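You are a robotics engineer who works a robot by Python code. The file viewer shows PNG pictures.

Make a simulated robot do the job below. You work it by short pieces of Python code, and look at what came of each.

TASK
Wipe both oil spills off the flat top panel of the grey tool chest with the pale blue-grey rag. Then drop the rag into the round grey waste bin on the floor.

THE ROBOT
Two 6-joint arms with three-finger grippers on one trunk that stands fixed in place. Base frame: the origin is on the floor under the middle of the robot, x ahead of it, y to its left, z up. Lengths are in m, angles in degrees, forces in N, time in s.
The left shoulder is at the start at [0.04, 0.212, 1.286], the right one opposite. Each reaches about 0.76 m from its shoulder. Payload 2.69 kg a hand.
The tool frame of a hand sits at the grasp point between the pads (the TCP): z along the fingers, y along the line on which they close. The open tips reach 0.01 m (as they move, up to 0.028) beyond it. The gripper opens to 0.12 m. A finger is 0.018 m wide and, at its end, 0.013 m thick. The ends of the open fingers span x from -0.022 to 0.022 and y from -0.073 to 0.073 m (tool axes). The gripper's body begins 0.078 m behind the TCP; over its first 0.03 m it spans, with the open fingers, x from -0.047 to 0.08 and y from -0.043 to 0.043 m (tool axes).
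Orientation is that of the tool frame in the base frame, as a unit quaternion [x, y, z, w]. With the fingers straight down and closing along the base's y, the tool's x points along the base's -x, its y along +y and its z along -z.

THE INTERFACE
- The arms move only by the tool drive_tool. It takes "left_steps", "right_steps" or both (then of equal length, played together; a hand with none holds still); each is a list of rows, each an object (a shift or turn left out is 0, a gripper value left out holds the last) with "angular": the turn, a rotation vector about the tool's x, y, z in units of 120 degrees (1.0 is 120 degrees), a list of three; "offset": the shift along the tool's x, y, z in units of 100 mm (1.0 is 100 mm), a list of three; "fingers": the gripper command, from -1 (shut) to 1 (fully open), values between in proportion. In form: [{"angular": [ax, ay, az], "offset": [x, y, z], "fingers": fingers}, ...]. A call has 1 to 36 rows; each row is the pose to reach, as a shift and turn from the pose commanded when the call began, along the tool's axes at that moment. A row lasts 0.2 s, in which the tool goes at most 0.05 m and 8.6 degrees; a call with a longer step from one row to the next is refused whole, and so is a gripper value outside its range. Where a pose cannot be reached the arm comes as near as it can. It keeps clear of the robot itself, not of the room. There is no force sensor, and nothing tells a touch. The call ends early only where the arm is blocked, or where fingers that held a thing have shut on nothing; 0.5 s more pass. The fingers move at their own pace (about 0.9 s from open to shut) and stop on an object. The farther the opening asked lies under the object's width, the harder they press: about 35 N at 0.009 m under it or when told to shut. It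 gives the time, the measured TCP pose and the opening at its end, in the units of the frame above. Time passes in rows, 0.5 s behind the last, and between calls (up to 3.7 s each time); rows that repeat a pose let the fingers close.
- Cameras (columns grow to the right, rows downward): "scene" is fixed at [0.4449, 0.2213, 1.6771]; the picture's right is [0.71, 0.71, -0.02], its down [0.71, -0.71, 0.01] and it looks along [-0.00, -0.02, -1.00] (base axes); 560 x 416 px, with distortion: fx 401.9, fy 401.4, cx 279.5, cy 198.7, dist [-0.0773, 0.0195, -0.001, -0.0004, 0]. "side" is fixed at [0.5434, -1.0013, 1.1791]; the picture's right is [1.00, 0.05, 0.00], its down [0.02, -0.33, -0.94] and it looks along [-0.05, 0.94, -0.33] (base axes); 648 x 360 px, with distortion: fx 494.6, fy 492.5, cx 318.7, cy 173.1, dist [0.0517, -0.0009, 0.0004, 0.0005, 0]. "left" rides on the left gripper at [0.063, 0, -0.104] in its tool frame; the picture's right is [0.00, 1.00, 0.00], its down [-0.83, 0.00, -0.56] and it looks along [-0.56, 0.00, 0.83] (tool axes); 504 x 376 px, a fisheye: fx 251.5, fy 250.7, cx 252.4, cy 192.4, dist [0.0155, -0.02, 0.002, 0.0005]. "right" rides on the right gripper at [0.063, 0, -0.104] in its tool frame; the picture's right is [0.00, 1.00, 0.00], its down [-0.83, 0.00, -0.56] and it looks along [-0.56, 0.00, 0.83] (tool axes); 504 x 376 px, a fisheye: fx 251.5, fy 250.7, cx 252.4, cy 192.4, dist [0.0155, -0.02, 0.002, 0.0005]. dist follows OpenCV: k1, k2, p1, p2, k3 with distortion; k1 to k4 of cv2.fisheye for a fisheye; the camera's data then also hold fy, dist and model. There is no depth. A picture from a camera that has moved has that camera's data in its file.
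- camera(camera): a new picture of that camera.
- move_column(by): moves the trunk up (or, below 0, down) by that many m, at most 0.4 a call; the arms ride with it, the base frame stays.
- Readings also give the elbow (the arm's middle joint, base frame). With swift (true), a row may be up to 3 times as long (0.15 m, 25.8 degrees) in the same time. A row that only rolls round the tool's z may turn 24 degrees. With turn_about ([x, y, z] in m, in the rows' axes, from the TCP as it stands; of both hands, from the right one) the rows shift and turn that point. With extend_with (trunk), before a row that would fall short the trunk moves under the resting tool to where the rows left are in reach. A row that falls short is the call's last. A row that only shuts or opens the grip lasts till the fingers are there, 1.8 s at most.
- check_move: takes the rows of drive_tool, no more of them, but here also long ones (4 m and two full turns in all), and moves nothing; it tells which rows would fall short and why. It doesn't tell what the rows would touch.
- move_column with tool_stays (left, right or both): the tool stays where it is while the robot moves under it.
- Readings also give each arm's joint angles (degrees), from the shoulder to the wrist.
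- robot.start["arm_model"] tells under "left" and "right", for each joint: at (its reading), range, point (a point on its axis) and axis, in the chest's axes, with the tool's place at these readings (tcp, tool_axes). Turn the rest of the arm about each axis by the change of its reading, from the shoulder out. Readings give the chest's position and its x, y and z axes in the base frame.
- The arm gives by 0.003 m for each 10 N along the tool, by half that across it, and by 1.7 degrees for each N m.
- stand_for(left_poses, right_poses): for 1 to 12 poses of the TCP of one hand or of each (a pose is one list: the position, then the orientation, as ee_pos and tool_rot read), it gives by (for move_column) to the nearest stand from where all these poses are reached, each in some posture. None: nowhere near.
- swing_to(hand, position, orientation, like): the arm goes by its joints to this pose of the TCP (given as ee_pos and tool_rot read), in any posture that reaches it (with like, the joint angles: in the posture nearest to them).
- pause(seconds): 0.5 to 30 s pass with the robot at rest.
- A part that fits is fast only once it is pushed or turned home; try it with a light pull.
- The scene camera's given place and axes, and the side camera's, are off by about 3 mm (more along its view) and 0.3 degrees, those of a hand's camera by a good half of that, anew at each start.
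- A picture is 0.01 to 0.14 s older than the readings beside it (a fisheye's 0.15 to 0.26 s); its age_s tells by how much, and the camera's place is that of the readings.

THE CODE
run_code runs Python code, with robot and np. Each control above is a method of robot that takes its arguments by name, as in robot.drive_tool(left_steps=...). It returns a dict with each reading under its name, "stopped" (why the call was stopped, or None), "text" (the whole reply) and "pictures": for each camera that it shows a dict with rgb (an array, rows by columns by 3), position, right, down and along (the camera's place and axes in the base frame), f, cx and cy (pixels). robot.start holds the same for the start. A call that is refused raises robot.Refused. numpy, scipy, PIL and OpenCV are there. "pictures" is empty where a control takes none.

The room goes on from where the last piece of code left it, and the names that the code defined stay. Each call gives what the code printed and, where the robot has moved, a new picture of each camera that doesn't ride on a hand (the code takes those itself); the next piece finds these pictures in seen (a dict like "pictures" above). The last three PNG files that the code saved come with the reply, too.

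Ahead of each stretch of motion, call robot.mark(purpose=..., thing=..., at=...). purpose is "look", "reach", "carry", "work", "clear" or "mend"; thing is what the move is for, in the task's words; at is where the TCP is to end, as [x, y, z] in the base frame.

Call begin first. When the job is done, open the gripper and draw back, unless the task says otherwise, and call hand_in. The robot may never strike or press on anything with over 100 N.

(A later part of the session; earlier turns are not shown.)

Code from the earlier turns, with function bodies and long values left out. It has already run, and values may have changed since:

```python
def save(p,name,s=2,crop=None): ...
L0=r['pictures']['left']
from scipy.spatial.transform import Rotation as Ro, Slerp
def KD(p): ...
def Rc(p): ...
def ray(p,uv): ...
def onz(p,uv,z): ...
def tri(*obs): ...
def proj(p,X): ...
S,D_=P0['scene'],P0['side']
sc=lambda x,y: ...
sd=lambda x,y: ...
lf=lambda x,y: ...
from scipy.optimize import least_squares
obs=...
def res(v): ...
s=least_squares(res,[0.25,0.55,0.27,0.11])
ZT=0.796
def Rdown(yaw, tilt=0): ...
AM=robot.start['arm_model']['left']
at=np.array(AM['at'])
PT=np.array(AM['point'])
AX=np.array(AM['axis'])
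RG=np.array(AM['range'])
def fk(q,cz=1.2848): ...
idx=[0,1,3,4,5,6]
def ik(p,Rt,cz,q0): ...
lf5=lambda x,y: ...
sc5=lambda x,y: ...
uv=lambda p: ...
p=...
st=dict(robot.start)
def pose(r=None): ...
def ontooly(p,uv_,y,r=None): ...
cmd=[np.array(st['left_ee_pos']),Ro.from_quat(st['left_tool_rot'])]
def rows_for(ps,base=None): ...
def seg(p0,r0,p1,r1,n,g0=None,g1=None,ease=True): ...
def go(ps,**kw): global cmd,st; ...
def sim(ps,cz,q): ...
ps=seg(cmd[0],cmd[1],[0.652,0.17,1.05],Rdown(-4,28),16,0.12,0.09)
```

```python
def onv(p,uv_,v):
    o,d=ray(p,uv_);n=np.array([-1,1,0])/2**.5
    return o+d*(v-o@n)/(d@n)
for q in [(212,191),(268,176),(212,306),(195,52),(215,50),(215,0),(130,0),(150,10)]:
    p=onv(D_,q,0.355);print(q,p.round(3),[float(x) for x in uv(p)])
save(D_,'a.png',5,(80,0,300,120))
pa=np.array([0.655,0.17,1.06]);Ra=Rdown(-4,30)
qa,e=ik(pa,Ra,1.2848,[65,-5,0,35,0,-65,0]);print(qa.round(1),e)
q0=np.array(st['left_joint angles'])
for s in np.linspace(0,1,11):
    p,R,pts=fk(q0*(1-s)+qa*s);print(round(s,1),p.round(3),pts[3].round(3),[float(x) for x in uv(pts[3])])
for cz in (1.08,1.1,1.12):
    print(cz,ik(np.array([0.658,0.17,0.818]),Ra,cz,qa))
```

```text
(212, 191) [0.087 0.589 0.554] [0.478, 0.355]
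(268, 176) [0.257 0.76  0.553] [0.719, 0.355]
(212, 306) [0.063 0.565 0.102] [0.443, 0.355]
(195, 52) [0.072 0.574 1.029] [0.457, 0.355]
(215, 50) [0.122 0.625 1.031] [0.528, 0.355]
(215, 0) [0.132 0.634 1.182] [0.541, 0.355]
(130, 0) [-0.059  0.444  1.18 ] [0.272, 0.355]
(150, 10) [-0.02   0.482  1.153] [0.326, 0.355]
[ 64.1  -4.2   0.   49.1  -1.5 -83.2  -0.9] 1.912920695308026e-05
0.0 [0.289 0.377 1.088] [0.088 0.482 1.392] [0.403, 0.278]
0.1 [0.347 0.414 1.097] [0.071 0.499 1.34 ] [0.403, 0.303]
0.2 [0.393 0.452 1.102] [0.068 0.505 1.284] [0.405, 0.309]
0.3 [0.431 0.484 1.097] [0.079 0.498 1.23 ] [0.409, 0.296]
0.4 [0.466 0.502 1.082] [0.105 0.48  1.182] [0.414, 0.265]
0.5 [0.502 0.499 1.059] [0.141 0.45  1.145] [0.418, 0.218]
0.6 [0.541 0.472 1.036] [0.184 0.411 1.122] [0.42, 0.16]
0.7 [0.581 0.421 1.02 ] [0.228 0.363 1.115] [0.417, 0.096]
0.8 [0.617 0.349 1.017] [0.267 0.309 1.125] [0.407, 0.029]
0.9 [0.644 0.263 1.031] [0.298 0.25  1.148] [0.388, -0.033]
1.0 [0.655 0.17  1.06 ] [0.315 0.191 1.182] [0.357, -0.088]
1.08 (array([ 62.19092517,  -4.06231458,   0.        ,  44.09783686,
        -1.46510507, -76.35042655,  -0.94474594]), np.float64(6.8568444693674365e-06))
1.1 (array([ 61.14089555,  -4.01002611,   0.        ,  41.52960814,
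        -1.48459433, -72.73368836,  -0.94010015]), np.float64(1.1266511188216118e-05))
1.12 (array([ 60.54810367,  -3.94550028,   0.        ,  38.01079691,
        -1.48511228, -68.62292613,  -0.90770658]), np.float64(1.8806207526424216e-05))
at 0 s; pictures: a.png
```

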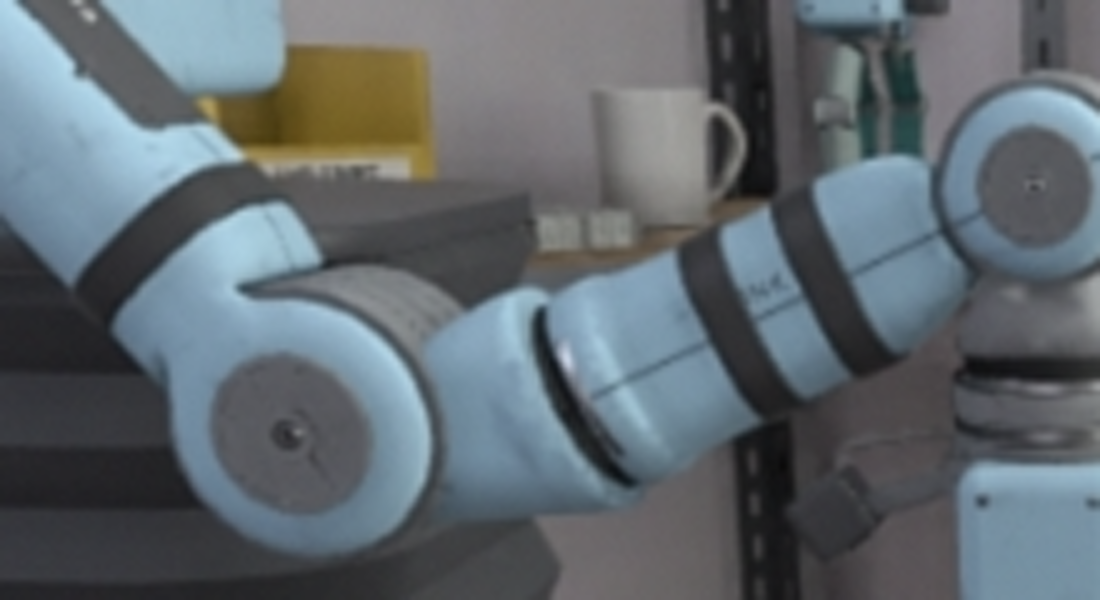

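```python
def dev(q0,q1,cz=1.2848):
    a=fk(q0,cz)[0];b=fk(q1,cz)[0];d=(b-a)/np.linalg.norm(b-a)
    return max(np.linalg.norm(np.cross(fk(q0*(1-s)+q1*s,cz)[0]-a,d)) for s in np.linspace(0,1,41))
for p in ([0.64,0.19,1.07],[0.64,0.21,1.07],[0.64,0.23,1.07],[0.645,0.25,1.07],[0.645,0.27,1.07]):
    qa,e=ik(np.array(p),Ra,1.2848,[65,-5,0,35,0,-65,0]);d=dev(q0,qa);print(p,qa.round(1),round(d,3))
    if d<0.19: break
robot.mark(purpose='reach',thing='pale blue-grey rag',at=[0.662,0.17,0.82])
st=robot.swing_to(hand='left',position=p,orientation=Ra.as_quat().tolist(),like=qa.tolist());print(st['text'])
if st['stopped'] is None:
    st=robot.move_column(by=-0.175);print(st['text'])
cmd=list(pose())
L1=robot.camera(camera='left')['pictures']['left'];st1=st
save(L1,'a.png',2)
```

```text
[0.64, 0.19, 1.07] [ 60.8  -1.9   0.   59.    0.4 -89.9  -2.5] 0.191
[0.64, 0.21, 1.07] [ 60.7   0.7   0.   59.1   2.7 -90.   -3.8] 0.187
time: 3.1
left_ee_pos: [0.6406, 0.2096, 1.0706]
left_tool_rot: [0.034, 0.966, -0.009, 0.257]
left_opening: 0.1202
left_joint angles: [60.8, 0.7, 0.0, 58.9, 2.6, -89.9, -3.9]
left_elbow: [0.3074, 0.2143, 1.165]
right_ee_pos: [0.4544, -0.212, 0.9107]
right_tool_rot: [0.0, 1.0, -0.001, -0.001]
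right_opening: 0.1202
right_joint angles: [33.6, 0.0, 0.0, 80.9, -0.1, -114.5, 0.0]
right_elbow: [0.2289, -0.2109, 1.0545]
trunk travel left (down, up): [-0.412, 0.085]
chest position: [0.0005, 0.0001, 1.2853]
chest axes: [[1.0, 0.0, -0.0003], [0.0, 1.0, -0.0002], [0.0003, 0.0002, 1.0]]
time: 5.8
left_ee_pos: [0.6393, 0.2105, 0.895]
left_tool_rot: [0.034, 0.966, -0.01, 0.258]
left_opening: 0.1202
left_joint angles: [60.8, 0.8, 0.0, 58.8, 2.8, -89.8, -3.9]
left_elbow: [0.3079, 0.2175, 0.9945]
right_ee_pos: [0.4543, -0.212, 0.7378]
right_tool_rot: [0.0, 1.0, -0.001, -0.001]
right_opening: 0.1202
right_joint angles: [33.6, 0.0, 0.0, 81.1, 0.0, -114.7, 0.0]
right_elbow: [0.2276, -0.2104, 0.8825]
trunk travel left (down, up): [-0.237, 0.26]
chest position: [-0.0006, -0.0005, 1.1118]
chest axes: [[1.0, 0.0, 0.0], [0.0, 1.0, 0.0], [0.0, 0.0, 1.0]]
at 6 s; pictures: scene, side, a.png
```

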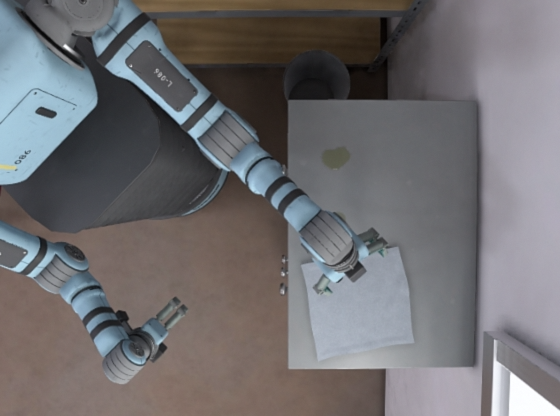

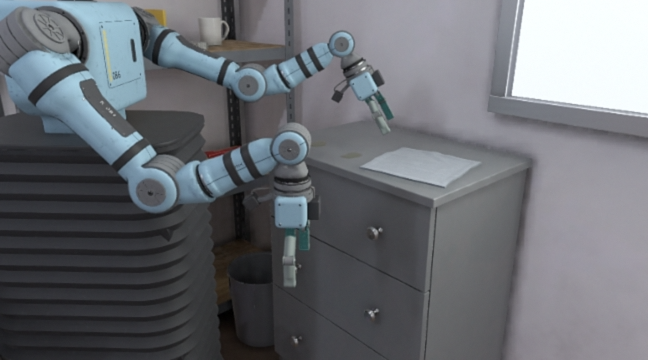

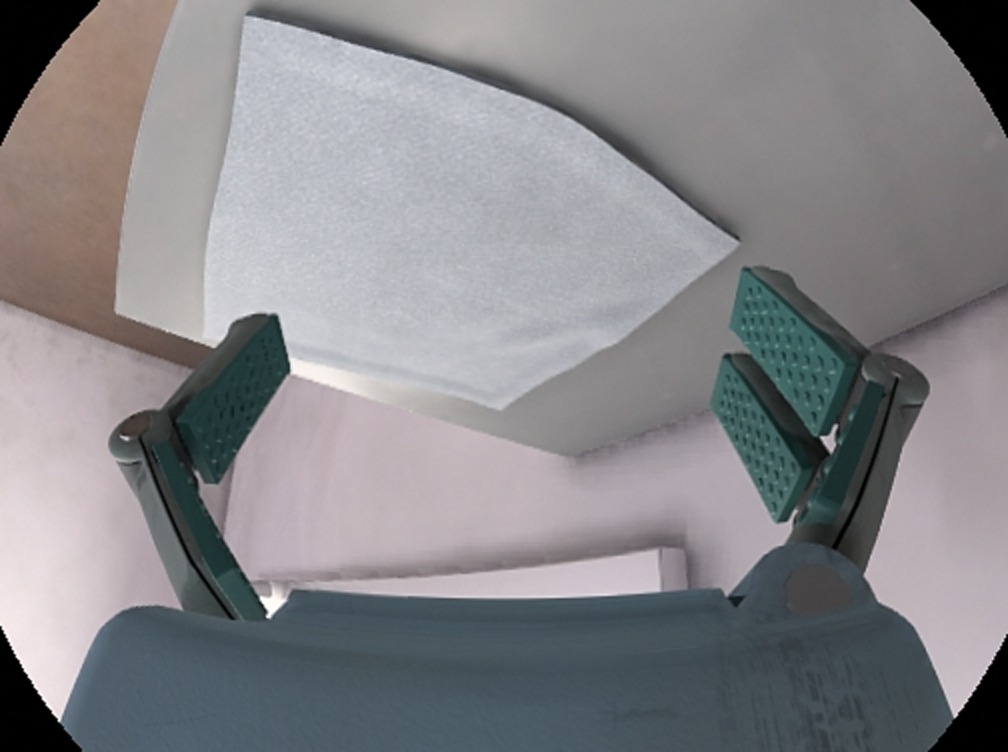

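```python
l1=lambda x,y:(L1,((x+.5)/2-.5,(y+.5)/2-.5))
print('rag1',tri(sc(214,794),l1(245,16)),tri(sc(214,794),l1(245,16),sd(541,320),lf(288,454)))
print('rag2',tri(sc(504,740),l1(740,241)),tri(sc(504,740),l1(740,241),sd(671,262),lf(453,532)))
print('rag3',tri(sc(553,1028),l1(501,409)))
print('nr',tri(sc(177,1106),l1(115,312)))
print('fr',tri(sc(733,1100),l1(574,457)))
save(L1,'a.png',6,(320,90,480,230))
save(seen['side'],'b.png',7,(320,40,440,180))
save(seen['scene'],'c.png',7,(290,200,420,320))
```

```text
rag1 (array([0.5767, 0.1346, 0.8017]), [0.0015, 0.0015]) (array([0.5787, 0.1352, 0.8023]), [0.0006, 0.0036, 0.0047, 0.0012])
rag2 (array([0.6991, 0.3137, 0.802 ]), [0.0016, 0.0016]) (array([0.7021, 0.3141, 0.8009]), [0.0023, 0.0029, 0.0042, 0.0007])
rag3 (array([0.8798, 0.1889, 0.8028]), [0.0002, 0.0002])
nr (array([ 0.7249, -0.0516,  0.7966]), [0.0016, 0.0016])
fr (array([1.0211, 0.2487, 0.7974]), [0.0031, 0.0031])
at 6 s; pictures: a.png, b.png, c.png
```

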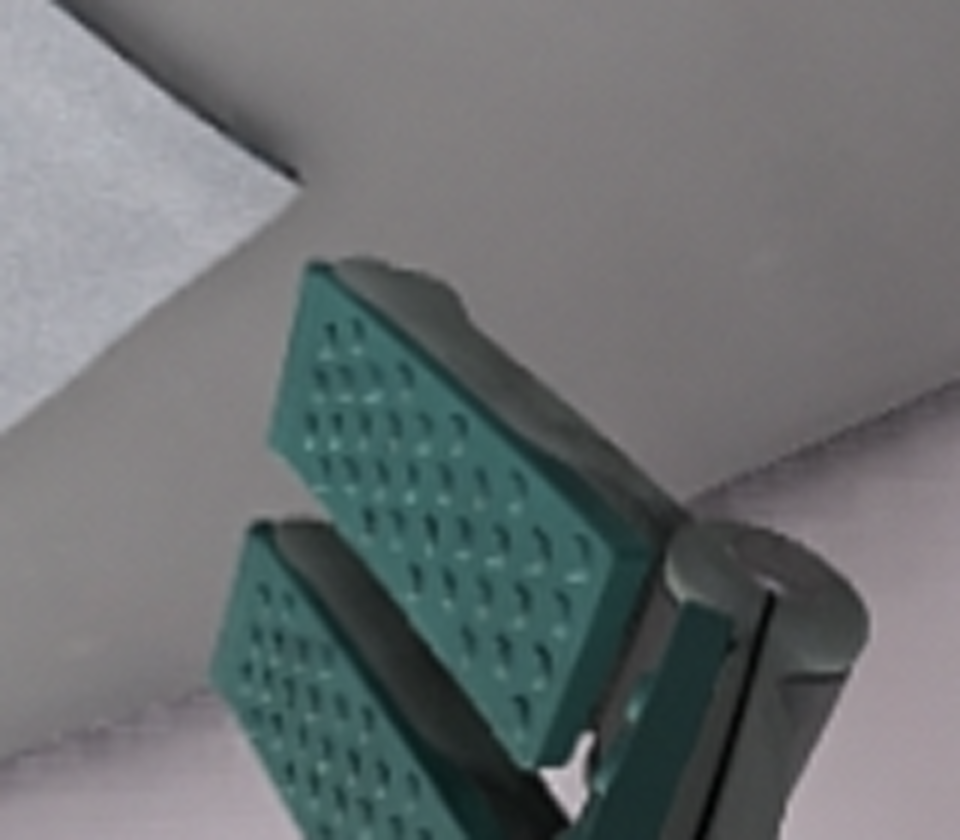

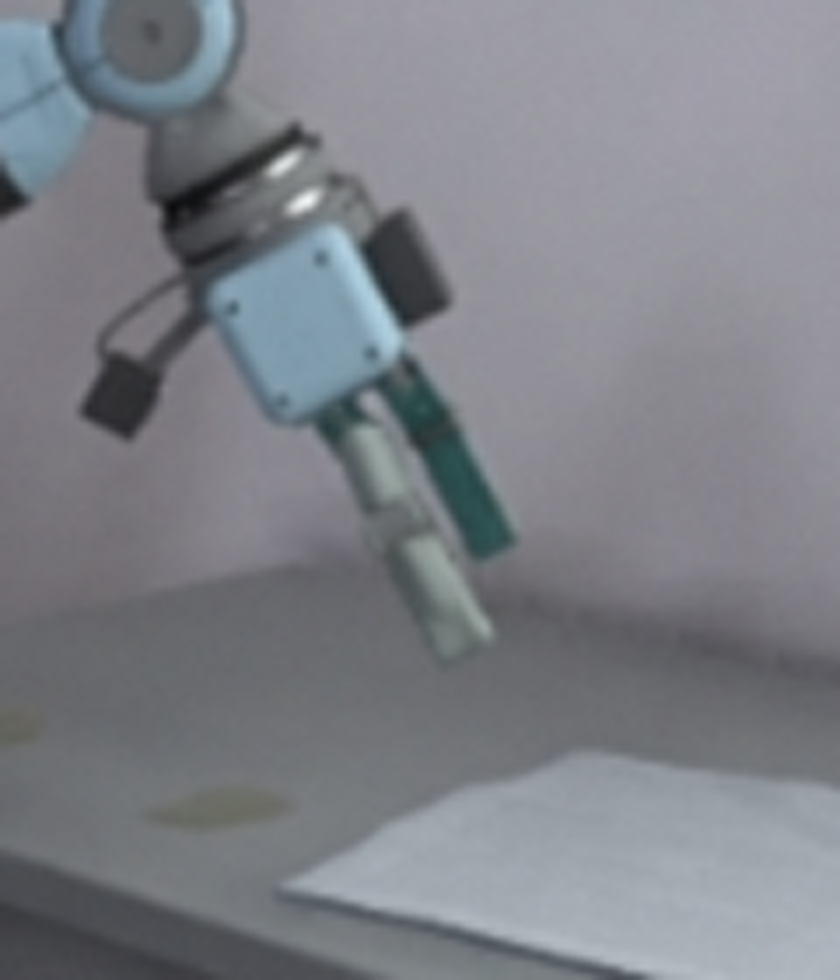

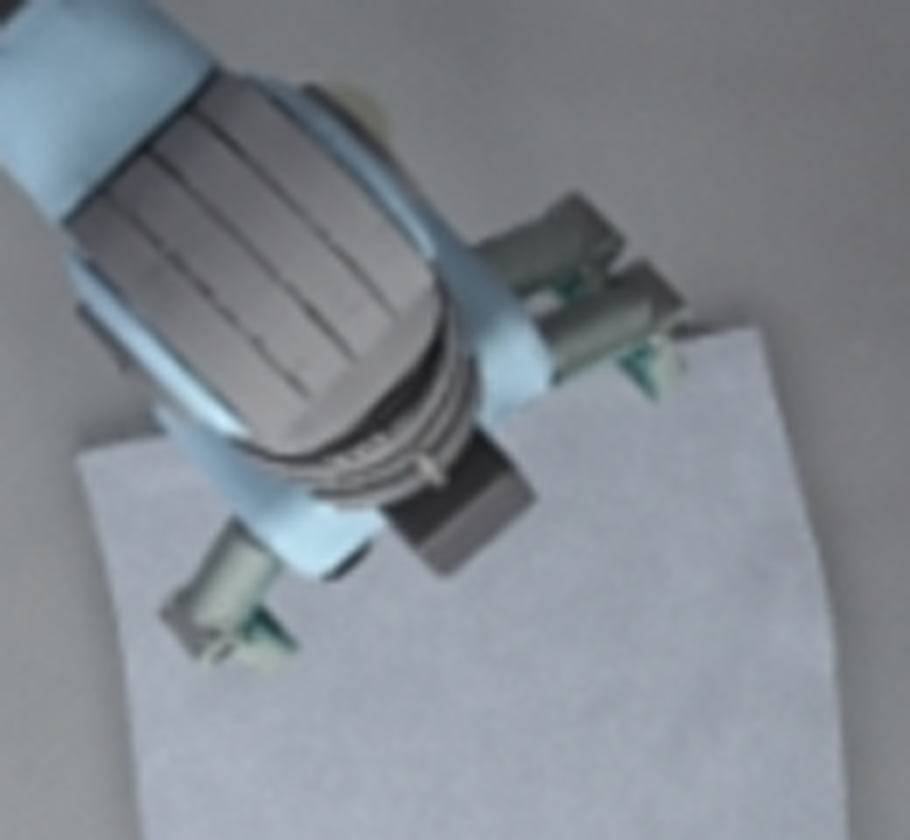

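```python
def Rg(roll,yaw=-4,tilt=30):
    return Ro.from_euler('z',yaw,degrees=True)*Ro.from_euler('x',roll,degrees=True)*Rdown(0,tilt)
robot.mark(purpose='reach',thing='pale blue-grey rag',at=[0.664,0.165,0.826])
ps=seg(cmd[0],cmd[1],[0.664,0.165,0.845],Rg(4.3),5,0.12,0.08)
print(robot.check_move(left_steps=rows_for(ps))['text'])
go(ps)
L2=robot.camera(camera='left')['pictures']['left'];st2=st
save(L2,'a.png',2)
save(seen['side'],'b.png',7,(320,60,460,190))
```

```text
every row is in reach
time: 7.1
left_ee_pos: [0.6649, 0.1629, 0.8442]
left_tool_rot: [0.044, 0.965, 0.028, 0.259]
left_opening: 0.0799
left_joint angles: [64.9, -6.2, 0.0, 37.0, -7.2, -72.2, 0.1]
left_elbow: [0.3166, 0.1804, 1.0122]
right_ee_pos: [0.4547, -0.2131, 0.7368]
right_tool_rot: [0.0, 1.0, -0.001, -0.001]
right_opening: 0.1202
right_joint angles: [33.6, 0.0, 0.0, 81.1, 0.0, -114.6, 0.0]
right_elbow: [0.2276, -0.2104, 0.8825]
left joints allow a turn about the tool's z of: [170.0, -170.0]
trunk travel left (down, up): [-0.237, 0.26]
chest position: [-0.0002, -0.0008, 1.1118]
chest axes: [[1.0, 0.0, -0.0004], [0.0, 1.0, 0.0003], [0.0004, -0.0003, 1.0]]
err [ 0.0009 -0.0021 -0.0008] [ 0.11  0.1  -0.04]
at 7 s; pictures: scene, side, a.png, b.png
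```

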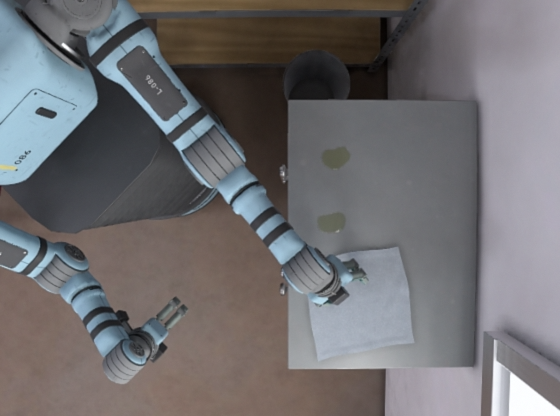

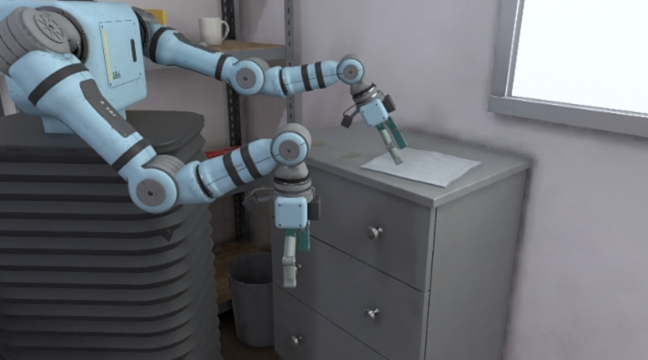

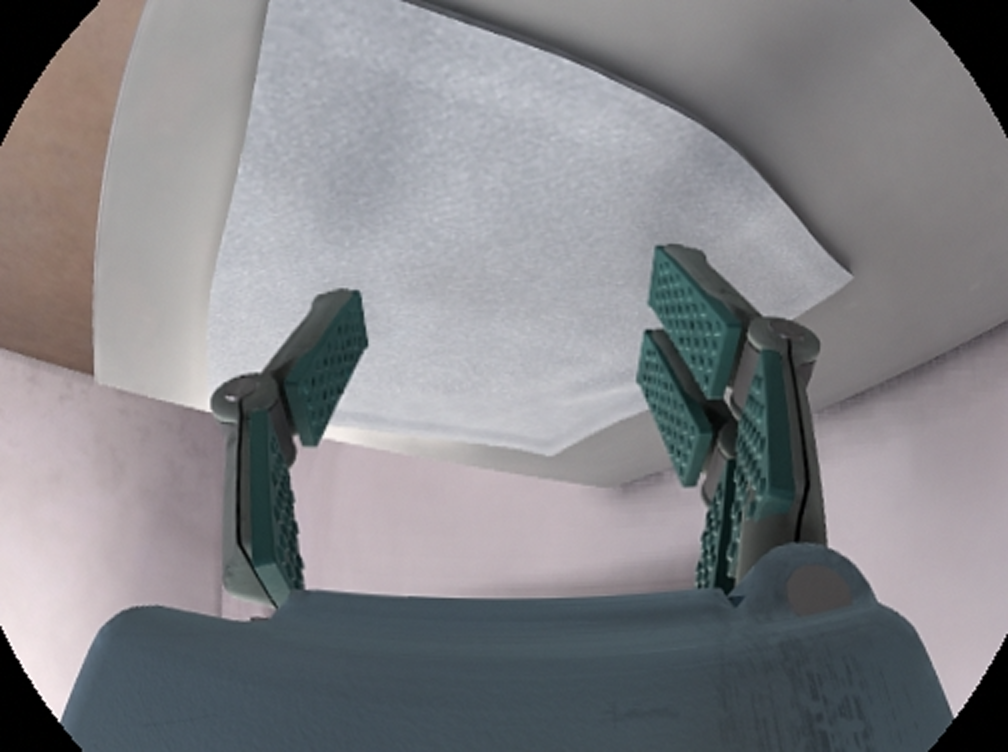

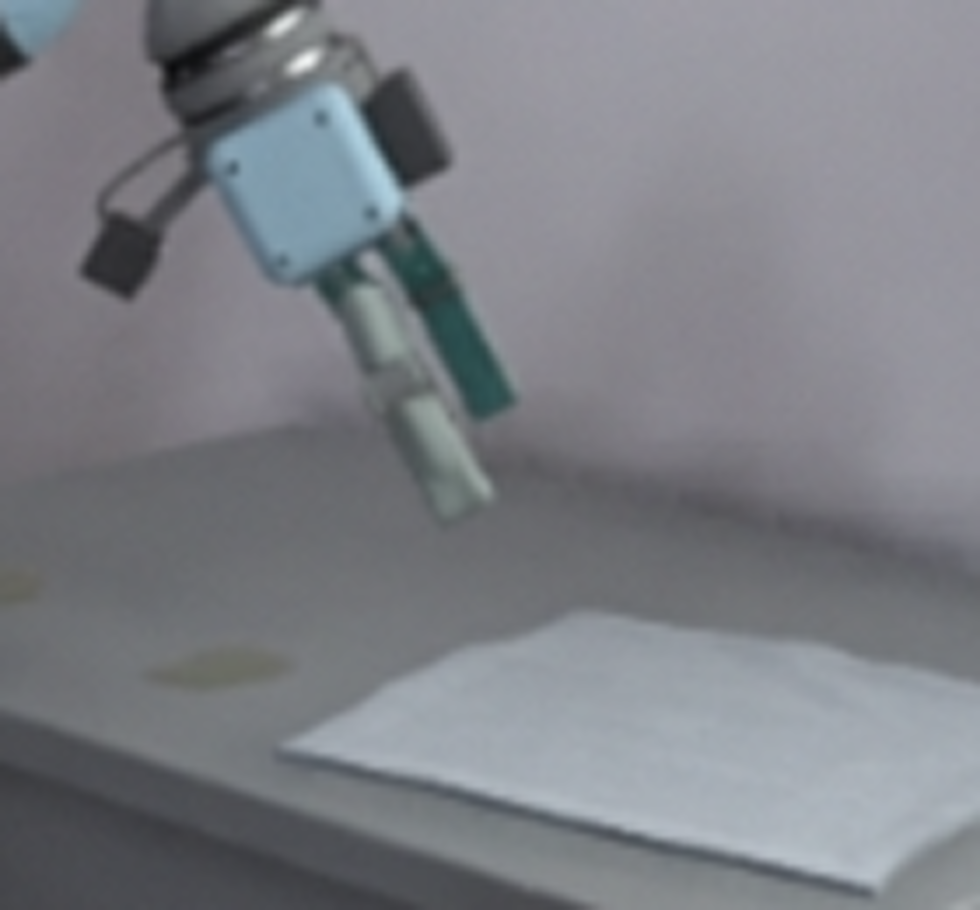

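```python
l2=lambda x,y:(L2,((x+.5)/2-.5,(y+.5)/2-.5))
P,R=pose()
for q in [(656,248),(649,302),(647,331),(638,377),(728,325)]:
    t=ontooly(*l2(*q),0.04);print(q,t,(P+R.apply(t)).round(4))
for q in [(359,291),(368,342),(300,386)]:
    t=ontooly(*l2(*q),-0.04);print(q,t,(P+R.apply(t)).round(4))
def ontoolx(p,uv_,x,r=None):
    o,d=ray(p,uv_);P,R=pose(r);o=R.inv().apply(o-P);d=R.inv().apply(d)
    return (o+d*(x-o[0])/d[0]).round(4)
print('open',[ontoolx(*lf(*q),x,robot.start) for q,x in [((744,268),.022),((711,403),-.022),((275,315),.009),((290,368),-.009)]])
print('0.08',[ontoolx(*l2(*q),x) for q,x in [((656,248),.022),((638,377),-.022),((359,291),.009),((368,342),-.009)]])
print('rag2',tri(sc(504,740),l2(854,275)),tri(l1(740,241),l2(854,275)))
print('rag3',tri(sc(553,1028),l2(553,456)))
print('nr',tri(sc(177,1106),l2(96,382)),tri(l1(115,312),l2(96,382)))
save(seen['side'],'b.png',7,(320,60,460,190))
```

```text
(656, 248) [0.0253 0.04   0.0157] [0.6538 0.2057 0.8211]
(649, 302) [0.01   0.04   0.0158] [0.667  0.2042 0.8286]
(647, 331) [0.0022 0.04   0.0138] [0.6727 0.2033 0.8342]
(638, 377) [-0.0136  0.04    0.0154] [0.6872 0.2018 0.8407]
(728, 325) [ 0.0273  0.04   -0.0315] [0.6284 0.2044 0.8609]
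(359, 291) [ 0.0094 -0.04    0.0255] [0.6668 0.1248 0.8144]
(368, 342) [-0.008  -0.04    0.0267] [0.6824 0.1232 0.822 ]
(300, 386) [ 0.0097 -0.04   -0.0238] [0.6418 0.1233 0.8569]
open [array([0.022 , 0.0629, 0.0113]), array([-0.022 ,  0.0631,  0.0126]), array([ 0.009 , -0.061 ,  0.0112]), array([-0.009 , -0.0614,  0.0129])]
0.08 [array([0.022 , 0.0433, 0.026 ]), array([-0.022 ,  0.0441,  0.0284]), array([ 0.009 , -0.0403,  0.0265]), array([-0.009 , -0.0406,  0.0286])]
rag2 (array([0.7023, 0.3125, 0.7965]), [0.0009, 0.0009]) (array([0.715 , 0.3244, 0.7872]), [0.0005, 0.0005])
rag3 (array([0.8817, 0.1865, 0.7993]), [0.0021, 0.0021])
nr (array([ 0.7261, -0.0524,  0.7938]), [0.0014, 0.0014]) (array([ 0.7354, -0.0681,  0.7868]), [0.0008, 0.0008])
at 7 s; pictures: b.png
```

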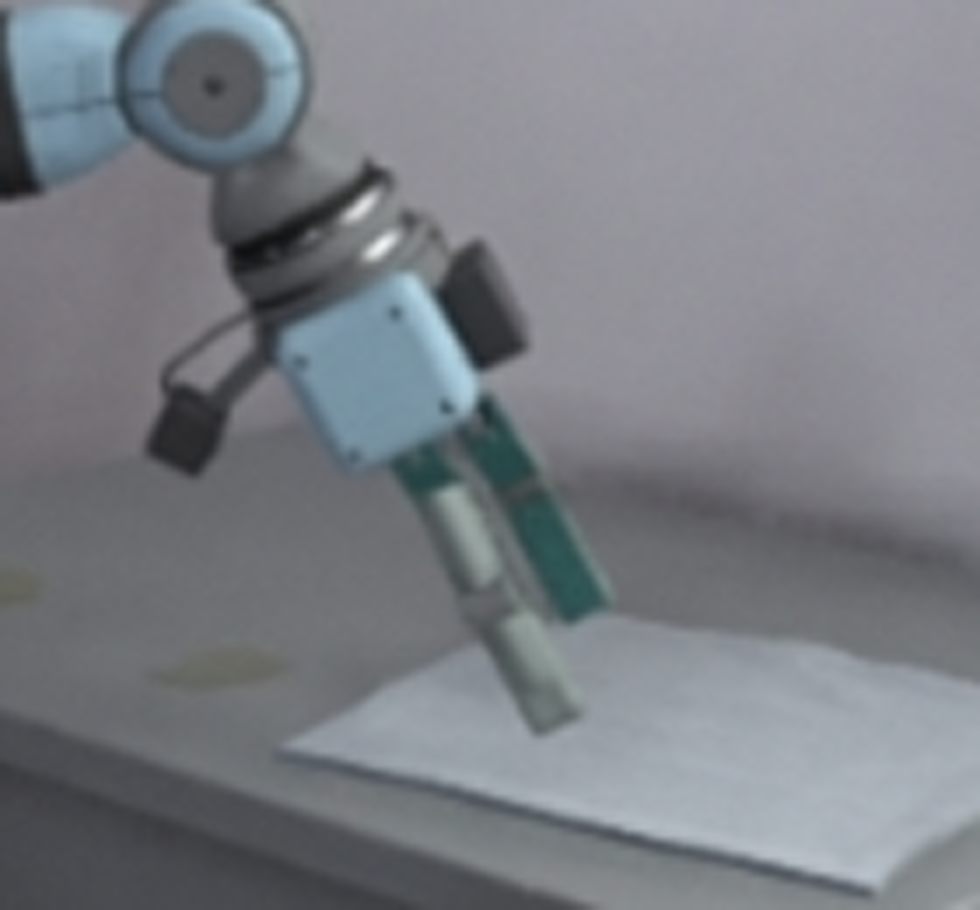

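```python
robot.mark(purpose='reach',thing='pale blue-grey rag',at=[0.664,0.167,0.827])
go(seg(cmd[0],cmd[1],[0.664,0.167,0.827],Rg(4.3),3))
L3=robot.camera(camera='left')['pictures']['left'];save(L3,'a.png',2)
```

```text
time: 7.9
left_ee_pos: [0.6641, 0.1666, 0.8307]
left_tool_rot: [0.042, 0.964, 0.026, 0.262]
left_opening: 0.0804
left_joint angles: [64.1, -5.8, 0.0, 34.9, -6.8, -69.0, 0.2]
left_elbow: [0.3135, 0.1827, 1.0069]
right_ee_pos: [0.4537, -0.212, 0.7363]
right_tool_rot: [0.0, 1.0, -0.001, 0.0]
right_opening: 0.1202
right_joint angles: [33.6, 0.0, 0.0, 81.0, 0.0, -114.6, 0.0]
right_elbow: [0.2276, -0.2104, 0.8825]
left joints allow a turn about the tool's z of: [170.0, -170.0]
trunk travel left (down, up): [-0.237, 0.26]
chest position: [-0.0009, -0.0005, 1.1119]
chest axes: [[1.0, -0.0001, 0.001], [0.0001, 1.0, 0.0005], [-0.001, -0.0005, 1.0]]
err [ 0.0001 -0.0004  0.0037] [-0.18 -0.26  0.11]
at 8 s; pictures: scene, side, a.png
```

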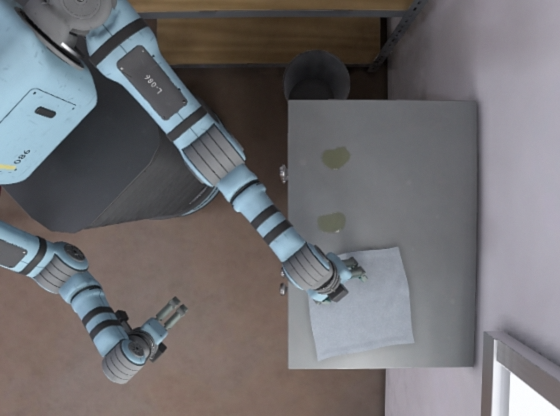

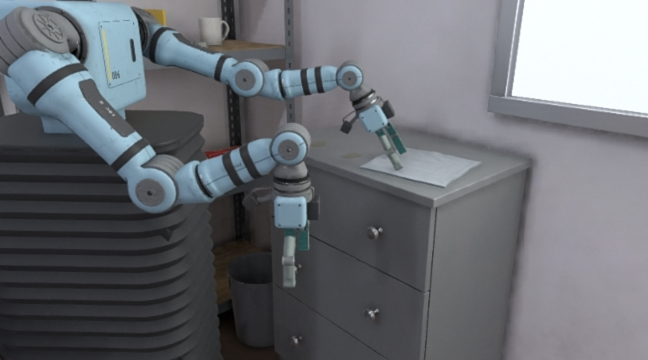

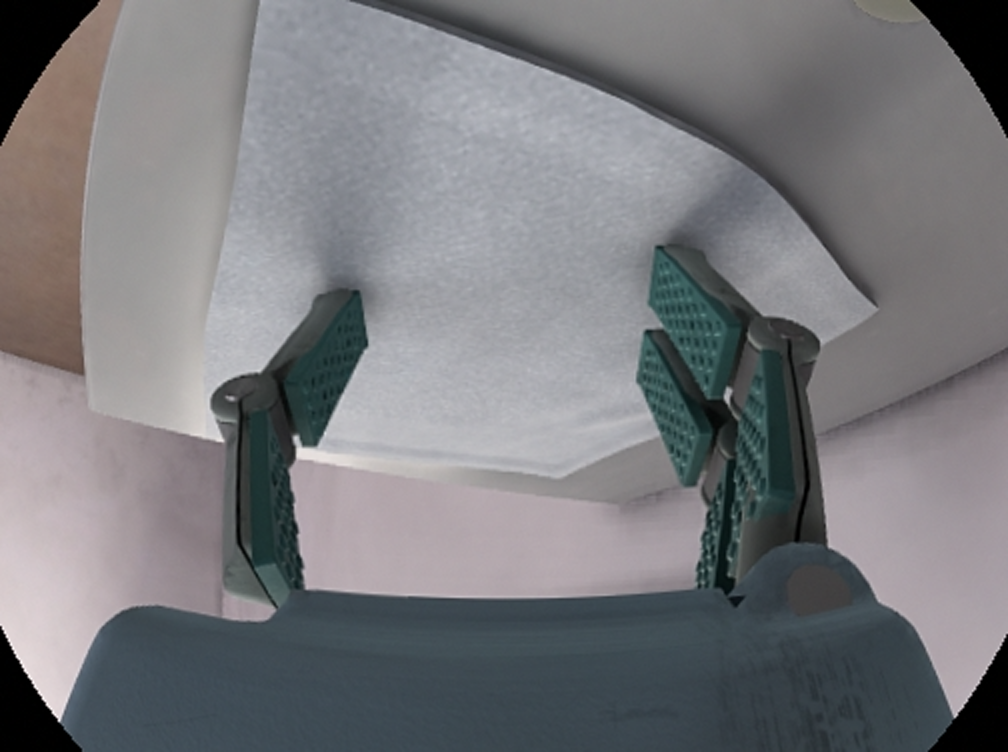

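```python
robot.mark(purpose='reach',thing='pale blue-grey rag',at=[0.664,0.167,0.83])
ps=[(np.array([0.664,0.167,z]),Rg(r),g) for z,r,g in [(0.8295,4.9,0.067),(0.8305,5.8,0.053),(0.8305,7,0.039),(0.830,7.5,0.024),(0.8295,7.5,0.01),(0.8295,7.5,0.0)]]
go(ps)
L4=robot.camera(camera='left')['pictures']['left'];save(L4,'a.png',2)
save(robot.camera(camera='side')['pictures']['side'],'b.png',6,(330,70,500,200))
```

```text
time: 10.9
left_ee_pos: [0.6649, 0.1681, 0.8342]
left_tool_rot: [0.051, 0.961, 0.057, 0.265]
left_opening: 0.0042
left_joint angles: [63.9, -7.2, 0.0, 35.7, -11.5, -69.4, 0.7]
left_elbow: [0.3119, 0.173, 1.0112]
right_ee_pos: [0.4535, -0.2117, 0.7364]
right_tool_rot: [0.0, 1.0, -0.001, 0.0]
right_opening: 0.1202
right_joint angles: [33.6, 0.0, 0.0, 81.0, 0.0, -114.6, 0.0]
right_elbow: [0.2276, -0.2104, 0.8825]
left joints allow a turn about the tool's z of: [170.0, -170.0]
trunk travel left (down, up): [-0.237, 0.26]
chest position: [-0.0012, -0.0001, 1.1119]
chest axes: [[1.0, -0.0001, 0.0014], [0.0001, 1.0, 0.0001], [-0.0014, -0.0001, 1.0]]
err [0.0009 0.0011 0.0047] [ 0.31 -0.58 -0.  ]
at 11 s; pictures: scene, side, a.png, b.png
```

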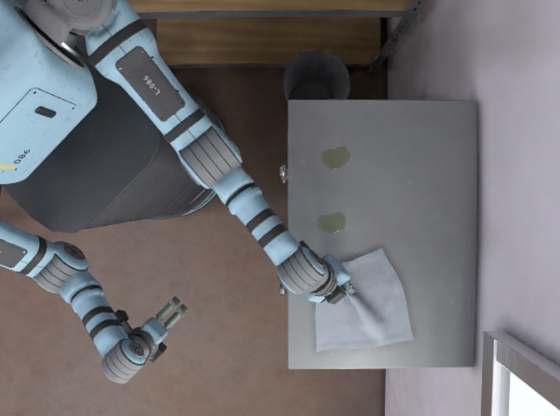

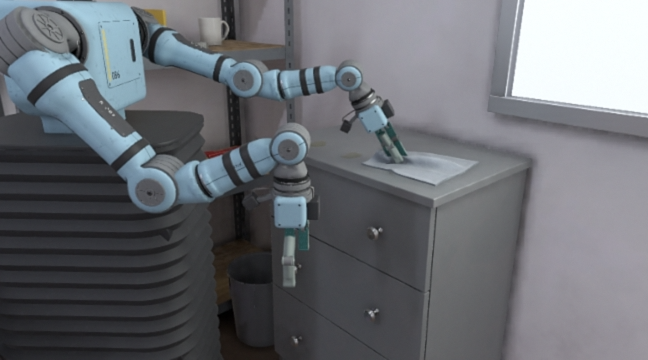

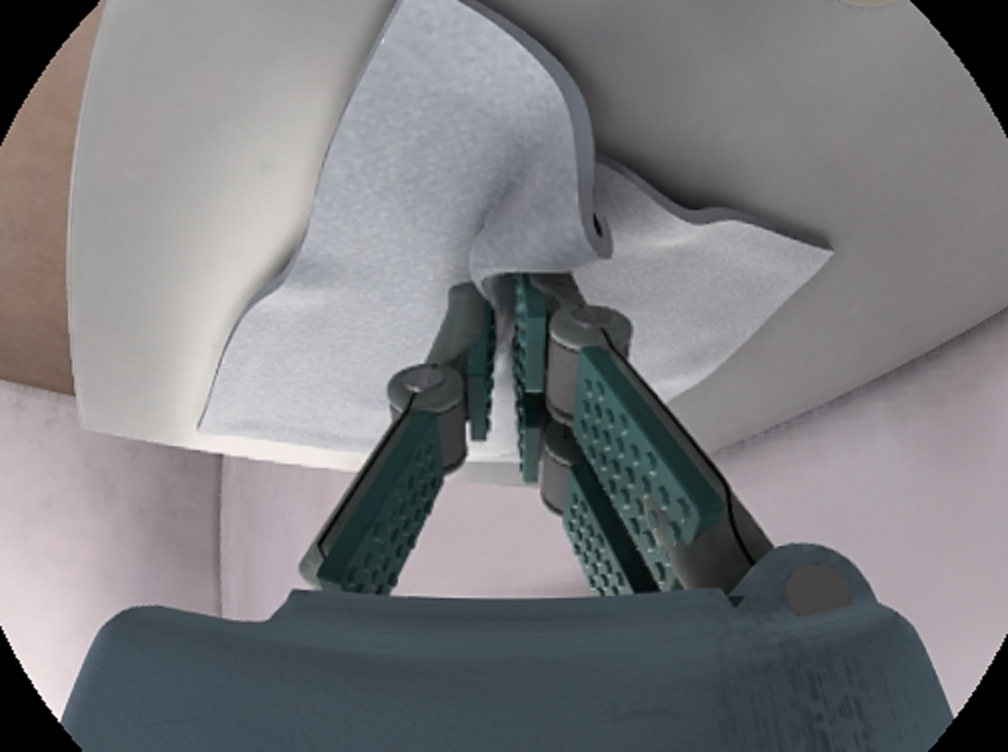

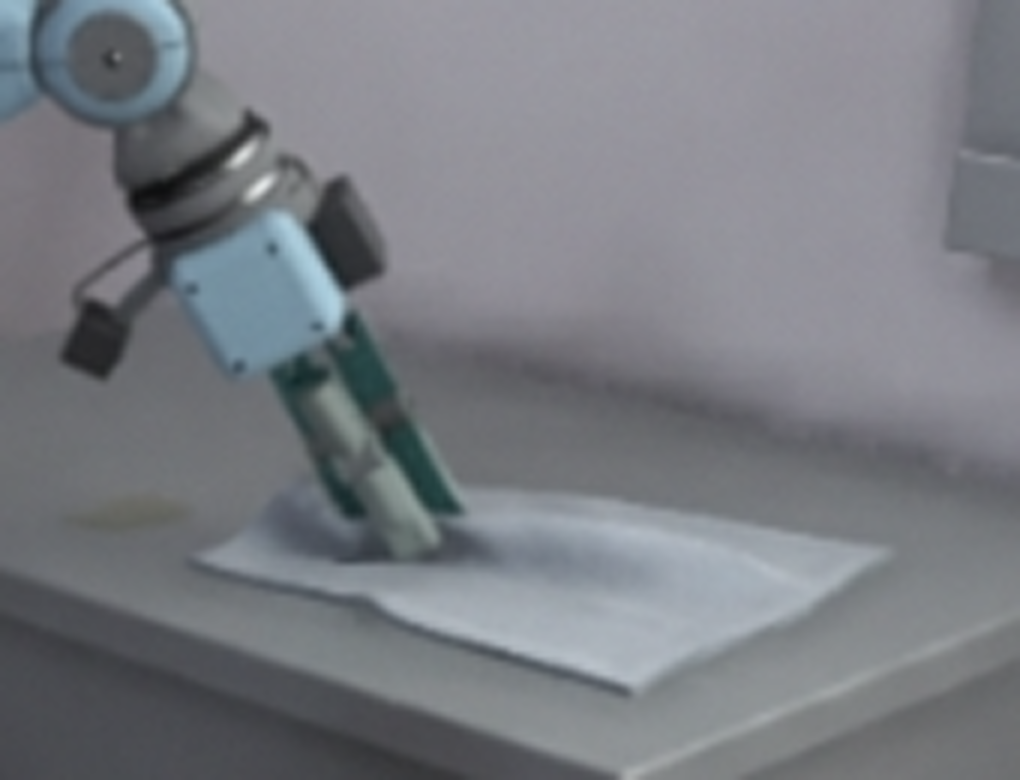

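```python
def gam(p,g=0.7): return (255*(np.array(p['rgb'])/255.)**g).astype(np.uint8)
save(gam(L4),'a.png',7,(185,70,325,245))
save(gam(seen['scene']),'b.png',7,(295,235,425,365))
```

```text
at 11 s; pictures: a.png, b.png
```

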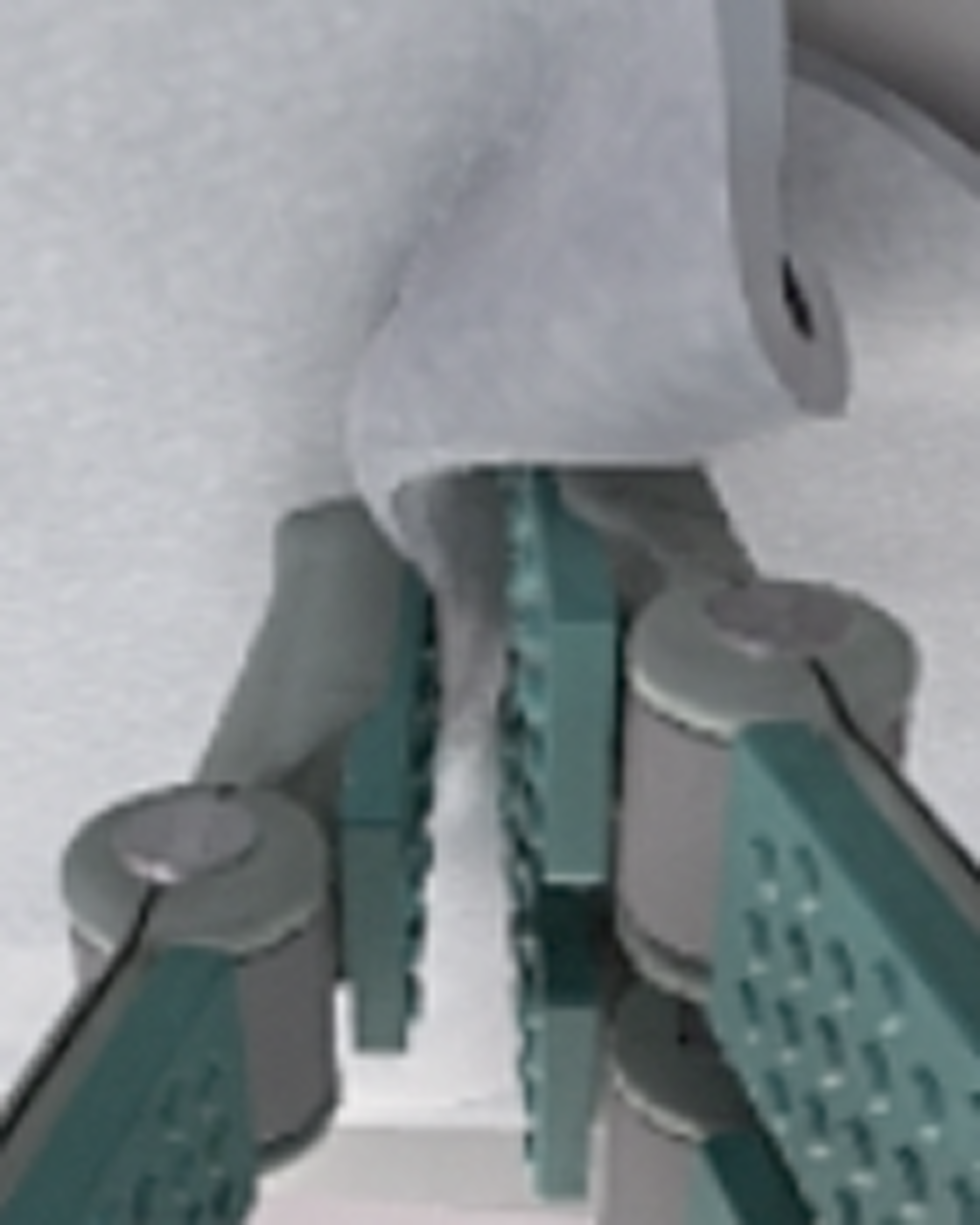

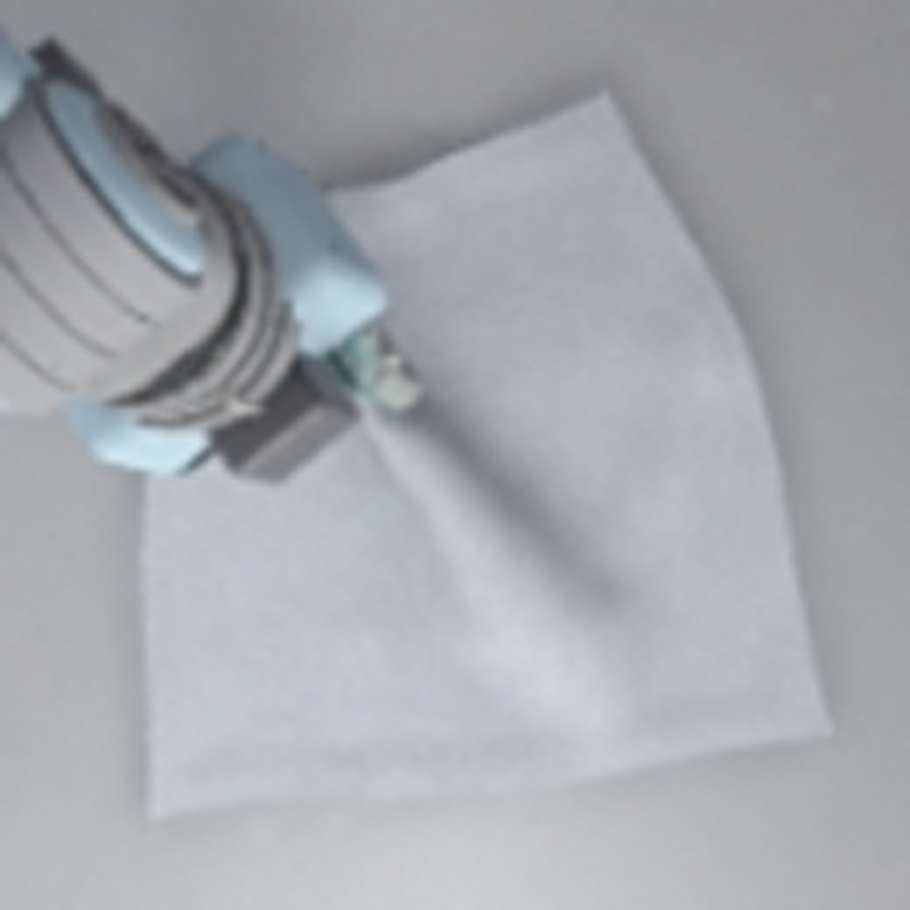

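```python
TIP=np.array([0,0,0.0255])
def xy(u,v): return np.array([(u-v)/2**.5,(u+v)/2**.5])
def wp(u,v,zc,tilt,yaw=-4,roll=0):
    R=Rg(roll,yaw,tilt)
    tip=np.r_[xy(u,v),zc+0.022*abs(np.sin(np.radians(tilt)))]
    return (tip-R.apply(TIP),R,None)
t=cmd[0]+cmd[1].apply(TIP);print(t,uv(t))
vs=[-0.345,-0.33,-0.312,-0.294,-0.276,-0.258,-0.24,-0.222,-0.204,-0.186,-0.166,-0.146,-0.126,-0.108,-0.09,-0.072,-0.054,-0.038,-0.026]
ps=[wp(np.interp(v,[-0.357,-0.25,-0.2,-0.1],[0.6,0.592,0.592,0.6]),v,np.interp(v,[-0.357,-0.33,-0.3,-0.26],[0.7975,0.801,0.801,0.798]),np.interp(v,[-0.357,-0.27,-0.23,-0.1,-0.026],[30,13,8,10,12]),np.interp(v,[-0.357,-0.026],[-4,0]),np.interp(v,[-0.357,-0.27],[7.5,4])) for v in vs]
sim(ps,1.112,st['left_joint angles'])
print(robot.check_move(left_steps=rows_for(ps))['text'])
```

```text
[0.67692001 0.16898608 0.80760528] (np.float64(0.598), np.float64(-0.359))
[0.656 0.178 0.832] [ 63.  -6.   0.  38. -10. -73.  -0.] 0.0 elbow [0.313 0.182 1.007] [0.35, -0.093] wrist [0.504, -0.277] 1.025
[0.645 0.188 0.833] [ 63.  -5.   0.  39.  -8. -78.  -1.] 0.0 elbow [0.313 0.188 1.006] [0.354, -0.089] wrist [0.511, -0.269] 1.032
[0.633 0.199 0.833] [ 63.  -3.   0.  40.  -7. -83.  -2.] 0.0 elbow [0.314 0.195 1.006] [0.36, -0.084] wrist [0.521, -0.26] 1.037
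[0.621 0.211 0.831] [ 64.  -2.   0.  41.  -5. -87.  -3.] 0.0 elbow [0.315 0.203 1.007] [0.366, -0.079] wrist [0.53, -0.252] 1.041
[0.609 0.223 0.829] [ 64.  -0.   0.  40.  -3. -90.  -4.] 0.0 elbow [0.316 0.211 1.009] [0.372, -0.074] wrist [0.541, -0.243] 1.042
[0.596 0.235 0.827] [ 63.   1.   0.  42.  -3. -94.  -5.] 0.0 elbow [0.314 0.218 1.005] [0.376, -0.068] wrist [0.547, -0.233] 1.043
[0.584 0.247 0.827] [ 62.   3.   0.  45.  -2. -98.  -6.] 0.0 elbow [0.312 0.225 1.   ] [0.38, -0.061] wrist [0.553, -0.222] 1.044
[0.572 0.26  0.826] [  60.    4.    0.   50.   -1. -101.   -6.] 0.0 elbow [0.306 0.233 0.989] [0.382, -0.052] wrist [0.556, -0.208] 1.044
[0.559 0.273 0.826] [  56.    6.    0.   58.    0. -105.   -7.] 0.0 elbow [0.297 0.243 0.972] [0.382, -0.038] wrist [0.555, -0.189] 1.044
[0.547 0.286 0.826] [  53.    8.    0.   64.    2. -108.   -8.] 0.0 elbow [0.289 0.254 0.96 ] [0.383, -0.025] wrist [0.555, -0.17] 1.044
[0.534 0.302 0.827] [  50.   11.    0.   69.    5. -110.   -8.] 0.0 elbow [0.279 0.267 0.949] [0.386, -0.009] wrist [0.556, -0.15] 1.044
[0.521 0.317 0.827] [  48.   14.    0.   74.    8. -112.   -8.] 0.0 elbow [0.269 0.281 0.94 ] [0.389, 0.009] wrist [0.557, -0.129] 1.044
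[0.508 0.332 0.827] [  45.   17.    0.   78.   11. -114.   -7.] 0.0 elbow [0.258 0.296 0.933] [0.392, 0.027] wrist [0.557, -0.108] 1.044
[0.496 0.346 0.827] [  43.   20.    0.   82.   14. -115.   -6.] 0.0 elbow [0.248 0.311 0.928] [0.395, 0.045] wrist [0.558, -0.089] 1.043
[0.483 0.359 0.827] [  40.   23.    0.   85.   18. -115.   -5.] 1.2 elbow [0.235 0.326 0.924] [0.397, 0.064] wrist [0.558, -0.07] 1.042
[0.47  0.372 0.827] [  37.   27.    0.   89.   22. -115.   -4.] 1.7 elbow [0.221 0.343 0.921] [0.399, 0.086] wrist [0.556, -0.05] 1.042
[0.457 0.384 0.827] [  35.   30.    0.   92.   26. -115.   -2.] 0.4 elbow [0.207 0.359 0.92 ] [0.401, 0.107] wrist [0.554, -0.031] 1.043
[0.446 0.396 0.827] [  32.   34.    0.   94.   30. -114.   -0.] 0.0 elbow [0.194 0.375 0.921] [0.402, 0.128] wrist [0.553, -0.015] 1.043
[0.437 0.404 0.827] [  30.   37.    0.   96.   34. -113.    1.] 0.0 elbow [0.183 0.387 0.923] [0.403, 0.145] wrist [0.552, -0.002] 1.043
every row is in reach
at 11 s; pictures: scene, side
```

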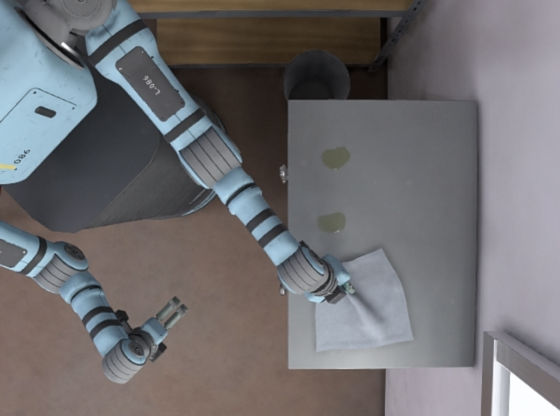

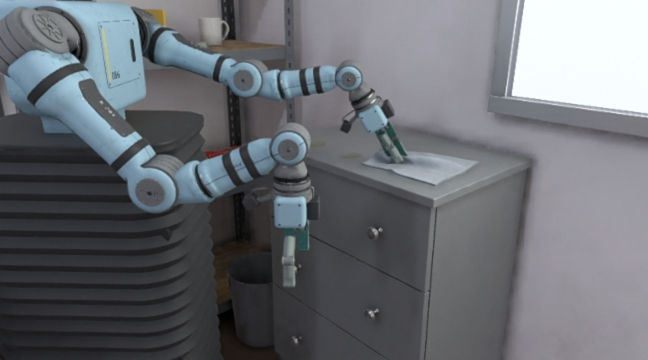

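```python
ps=[wp(np.interp(v,[-0.357,-0.25,-0.2,-0.1],[0.6,0.592,0.592,0.6]),v,np.interp(v,[-0.357,-0.33,-0.3,-0.26],[0.7975,0.801,0.801,0.798]),np.interp(v,[-0.357,-0.27,-0.23,-0.1,-0.026],[30,13,8,12,13]),np.interp(v,[-0.357,-0.026],[-4,0]),np.interp(v,[-0.357,-0.27],[7.5,4])) for v in vs]
robot.mark(purpose='work',thing='both oil spills',at=ps[-1][0].tolist())
go(ps)
def look():
    global Lc,Sc,Dc
    Lc=robot.camera(camera='left')['pictures']['left'];Sc=robot.camera(camera='scene')['pictures']['scene'];Dc=robot.camera(camera='side')['pictures']['side']
    save(Lc,'a.png',2);save(Sc,'b.png',4,(250,60,480,330));save(Dc,'c.png',5,(250,70,470,210))
look()
```

```text
time: 15.1
left_ee_pos: [0.4376, 0.4036, 0.8316]
left_tool_rot: [0.005, 0.992, 0.037, 0.116]
left_opening: 0.0042
left_joint angles: [29.7, 37.5, 0.0, 97.5, 34.7, -112.5, 2.2]
left_elbow: [0.1801, 0.3915, 0.9218]
right_ee_pos: [0.454, -0.2124, 0.7358]
right_tool_rot: [0.0, 1.0, 0.0, -0.001]
right_opening: 0.1202
right_joint angles: [33.6, 0.0, 0.0, 81.0, 0.0, -114.6, 0.0]
right_elbow: [0.2276, -0.2104, 0.8825]
left joints allow a turn about the tool's z of: [170.0, -170.0]
trunk travel left (down, up): [-0.237, 0.26]
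chest position: [-0.0008, -0.0017, 1.1113]
chest axes: [[1.0, -0.0001, 0.0005], [0.0001, 1.0, 0.0013], [-0.0005, -0.0013, 1.0]]
err [ 0.0007 -0.0005  0.0039] [ 0.28 -0.34 -0.1 ]
at 15 s; pictures: scene, side, a.png, b.png, c.png
```

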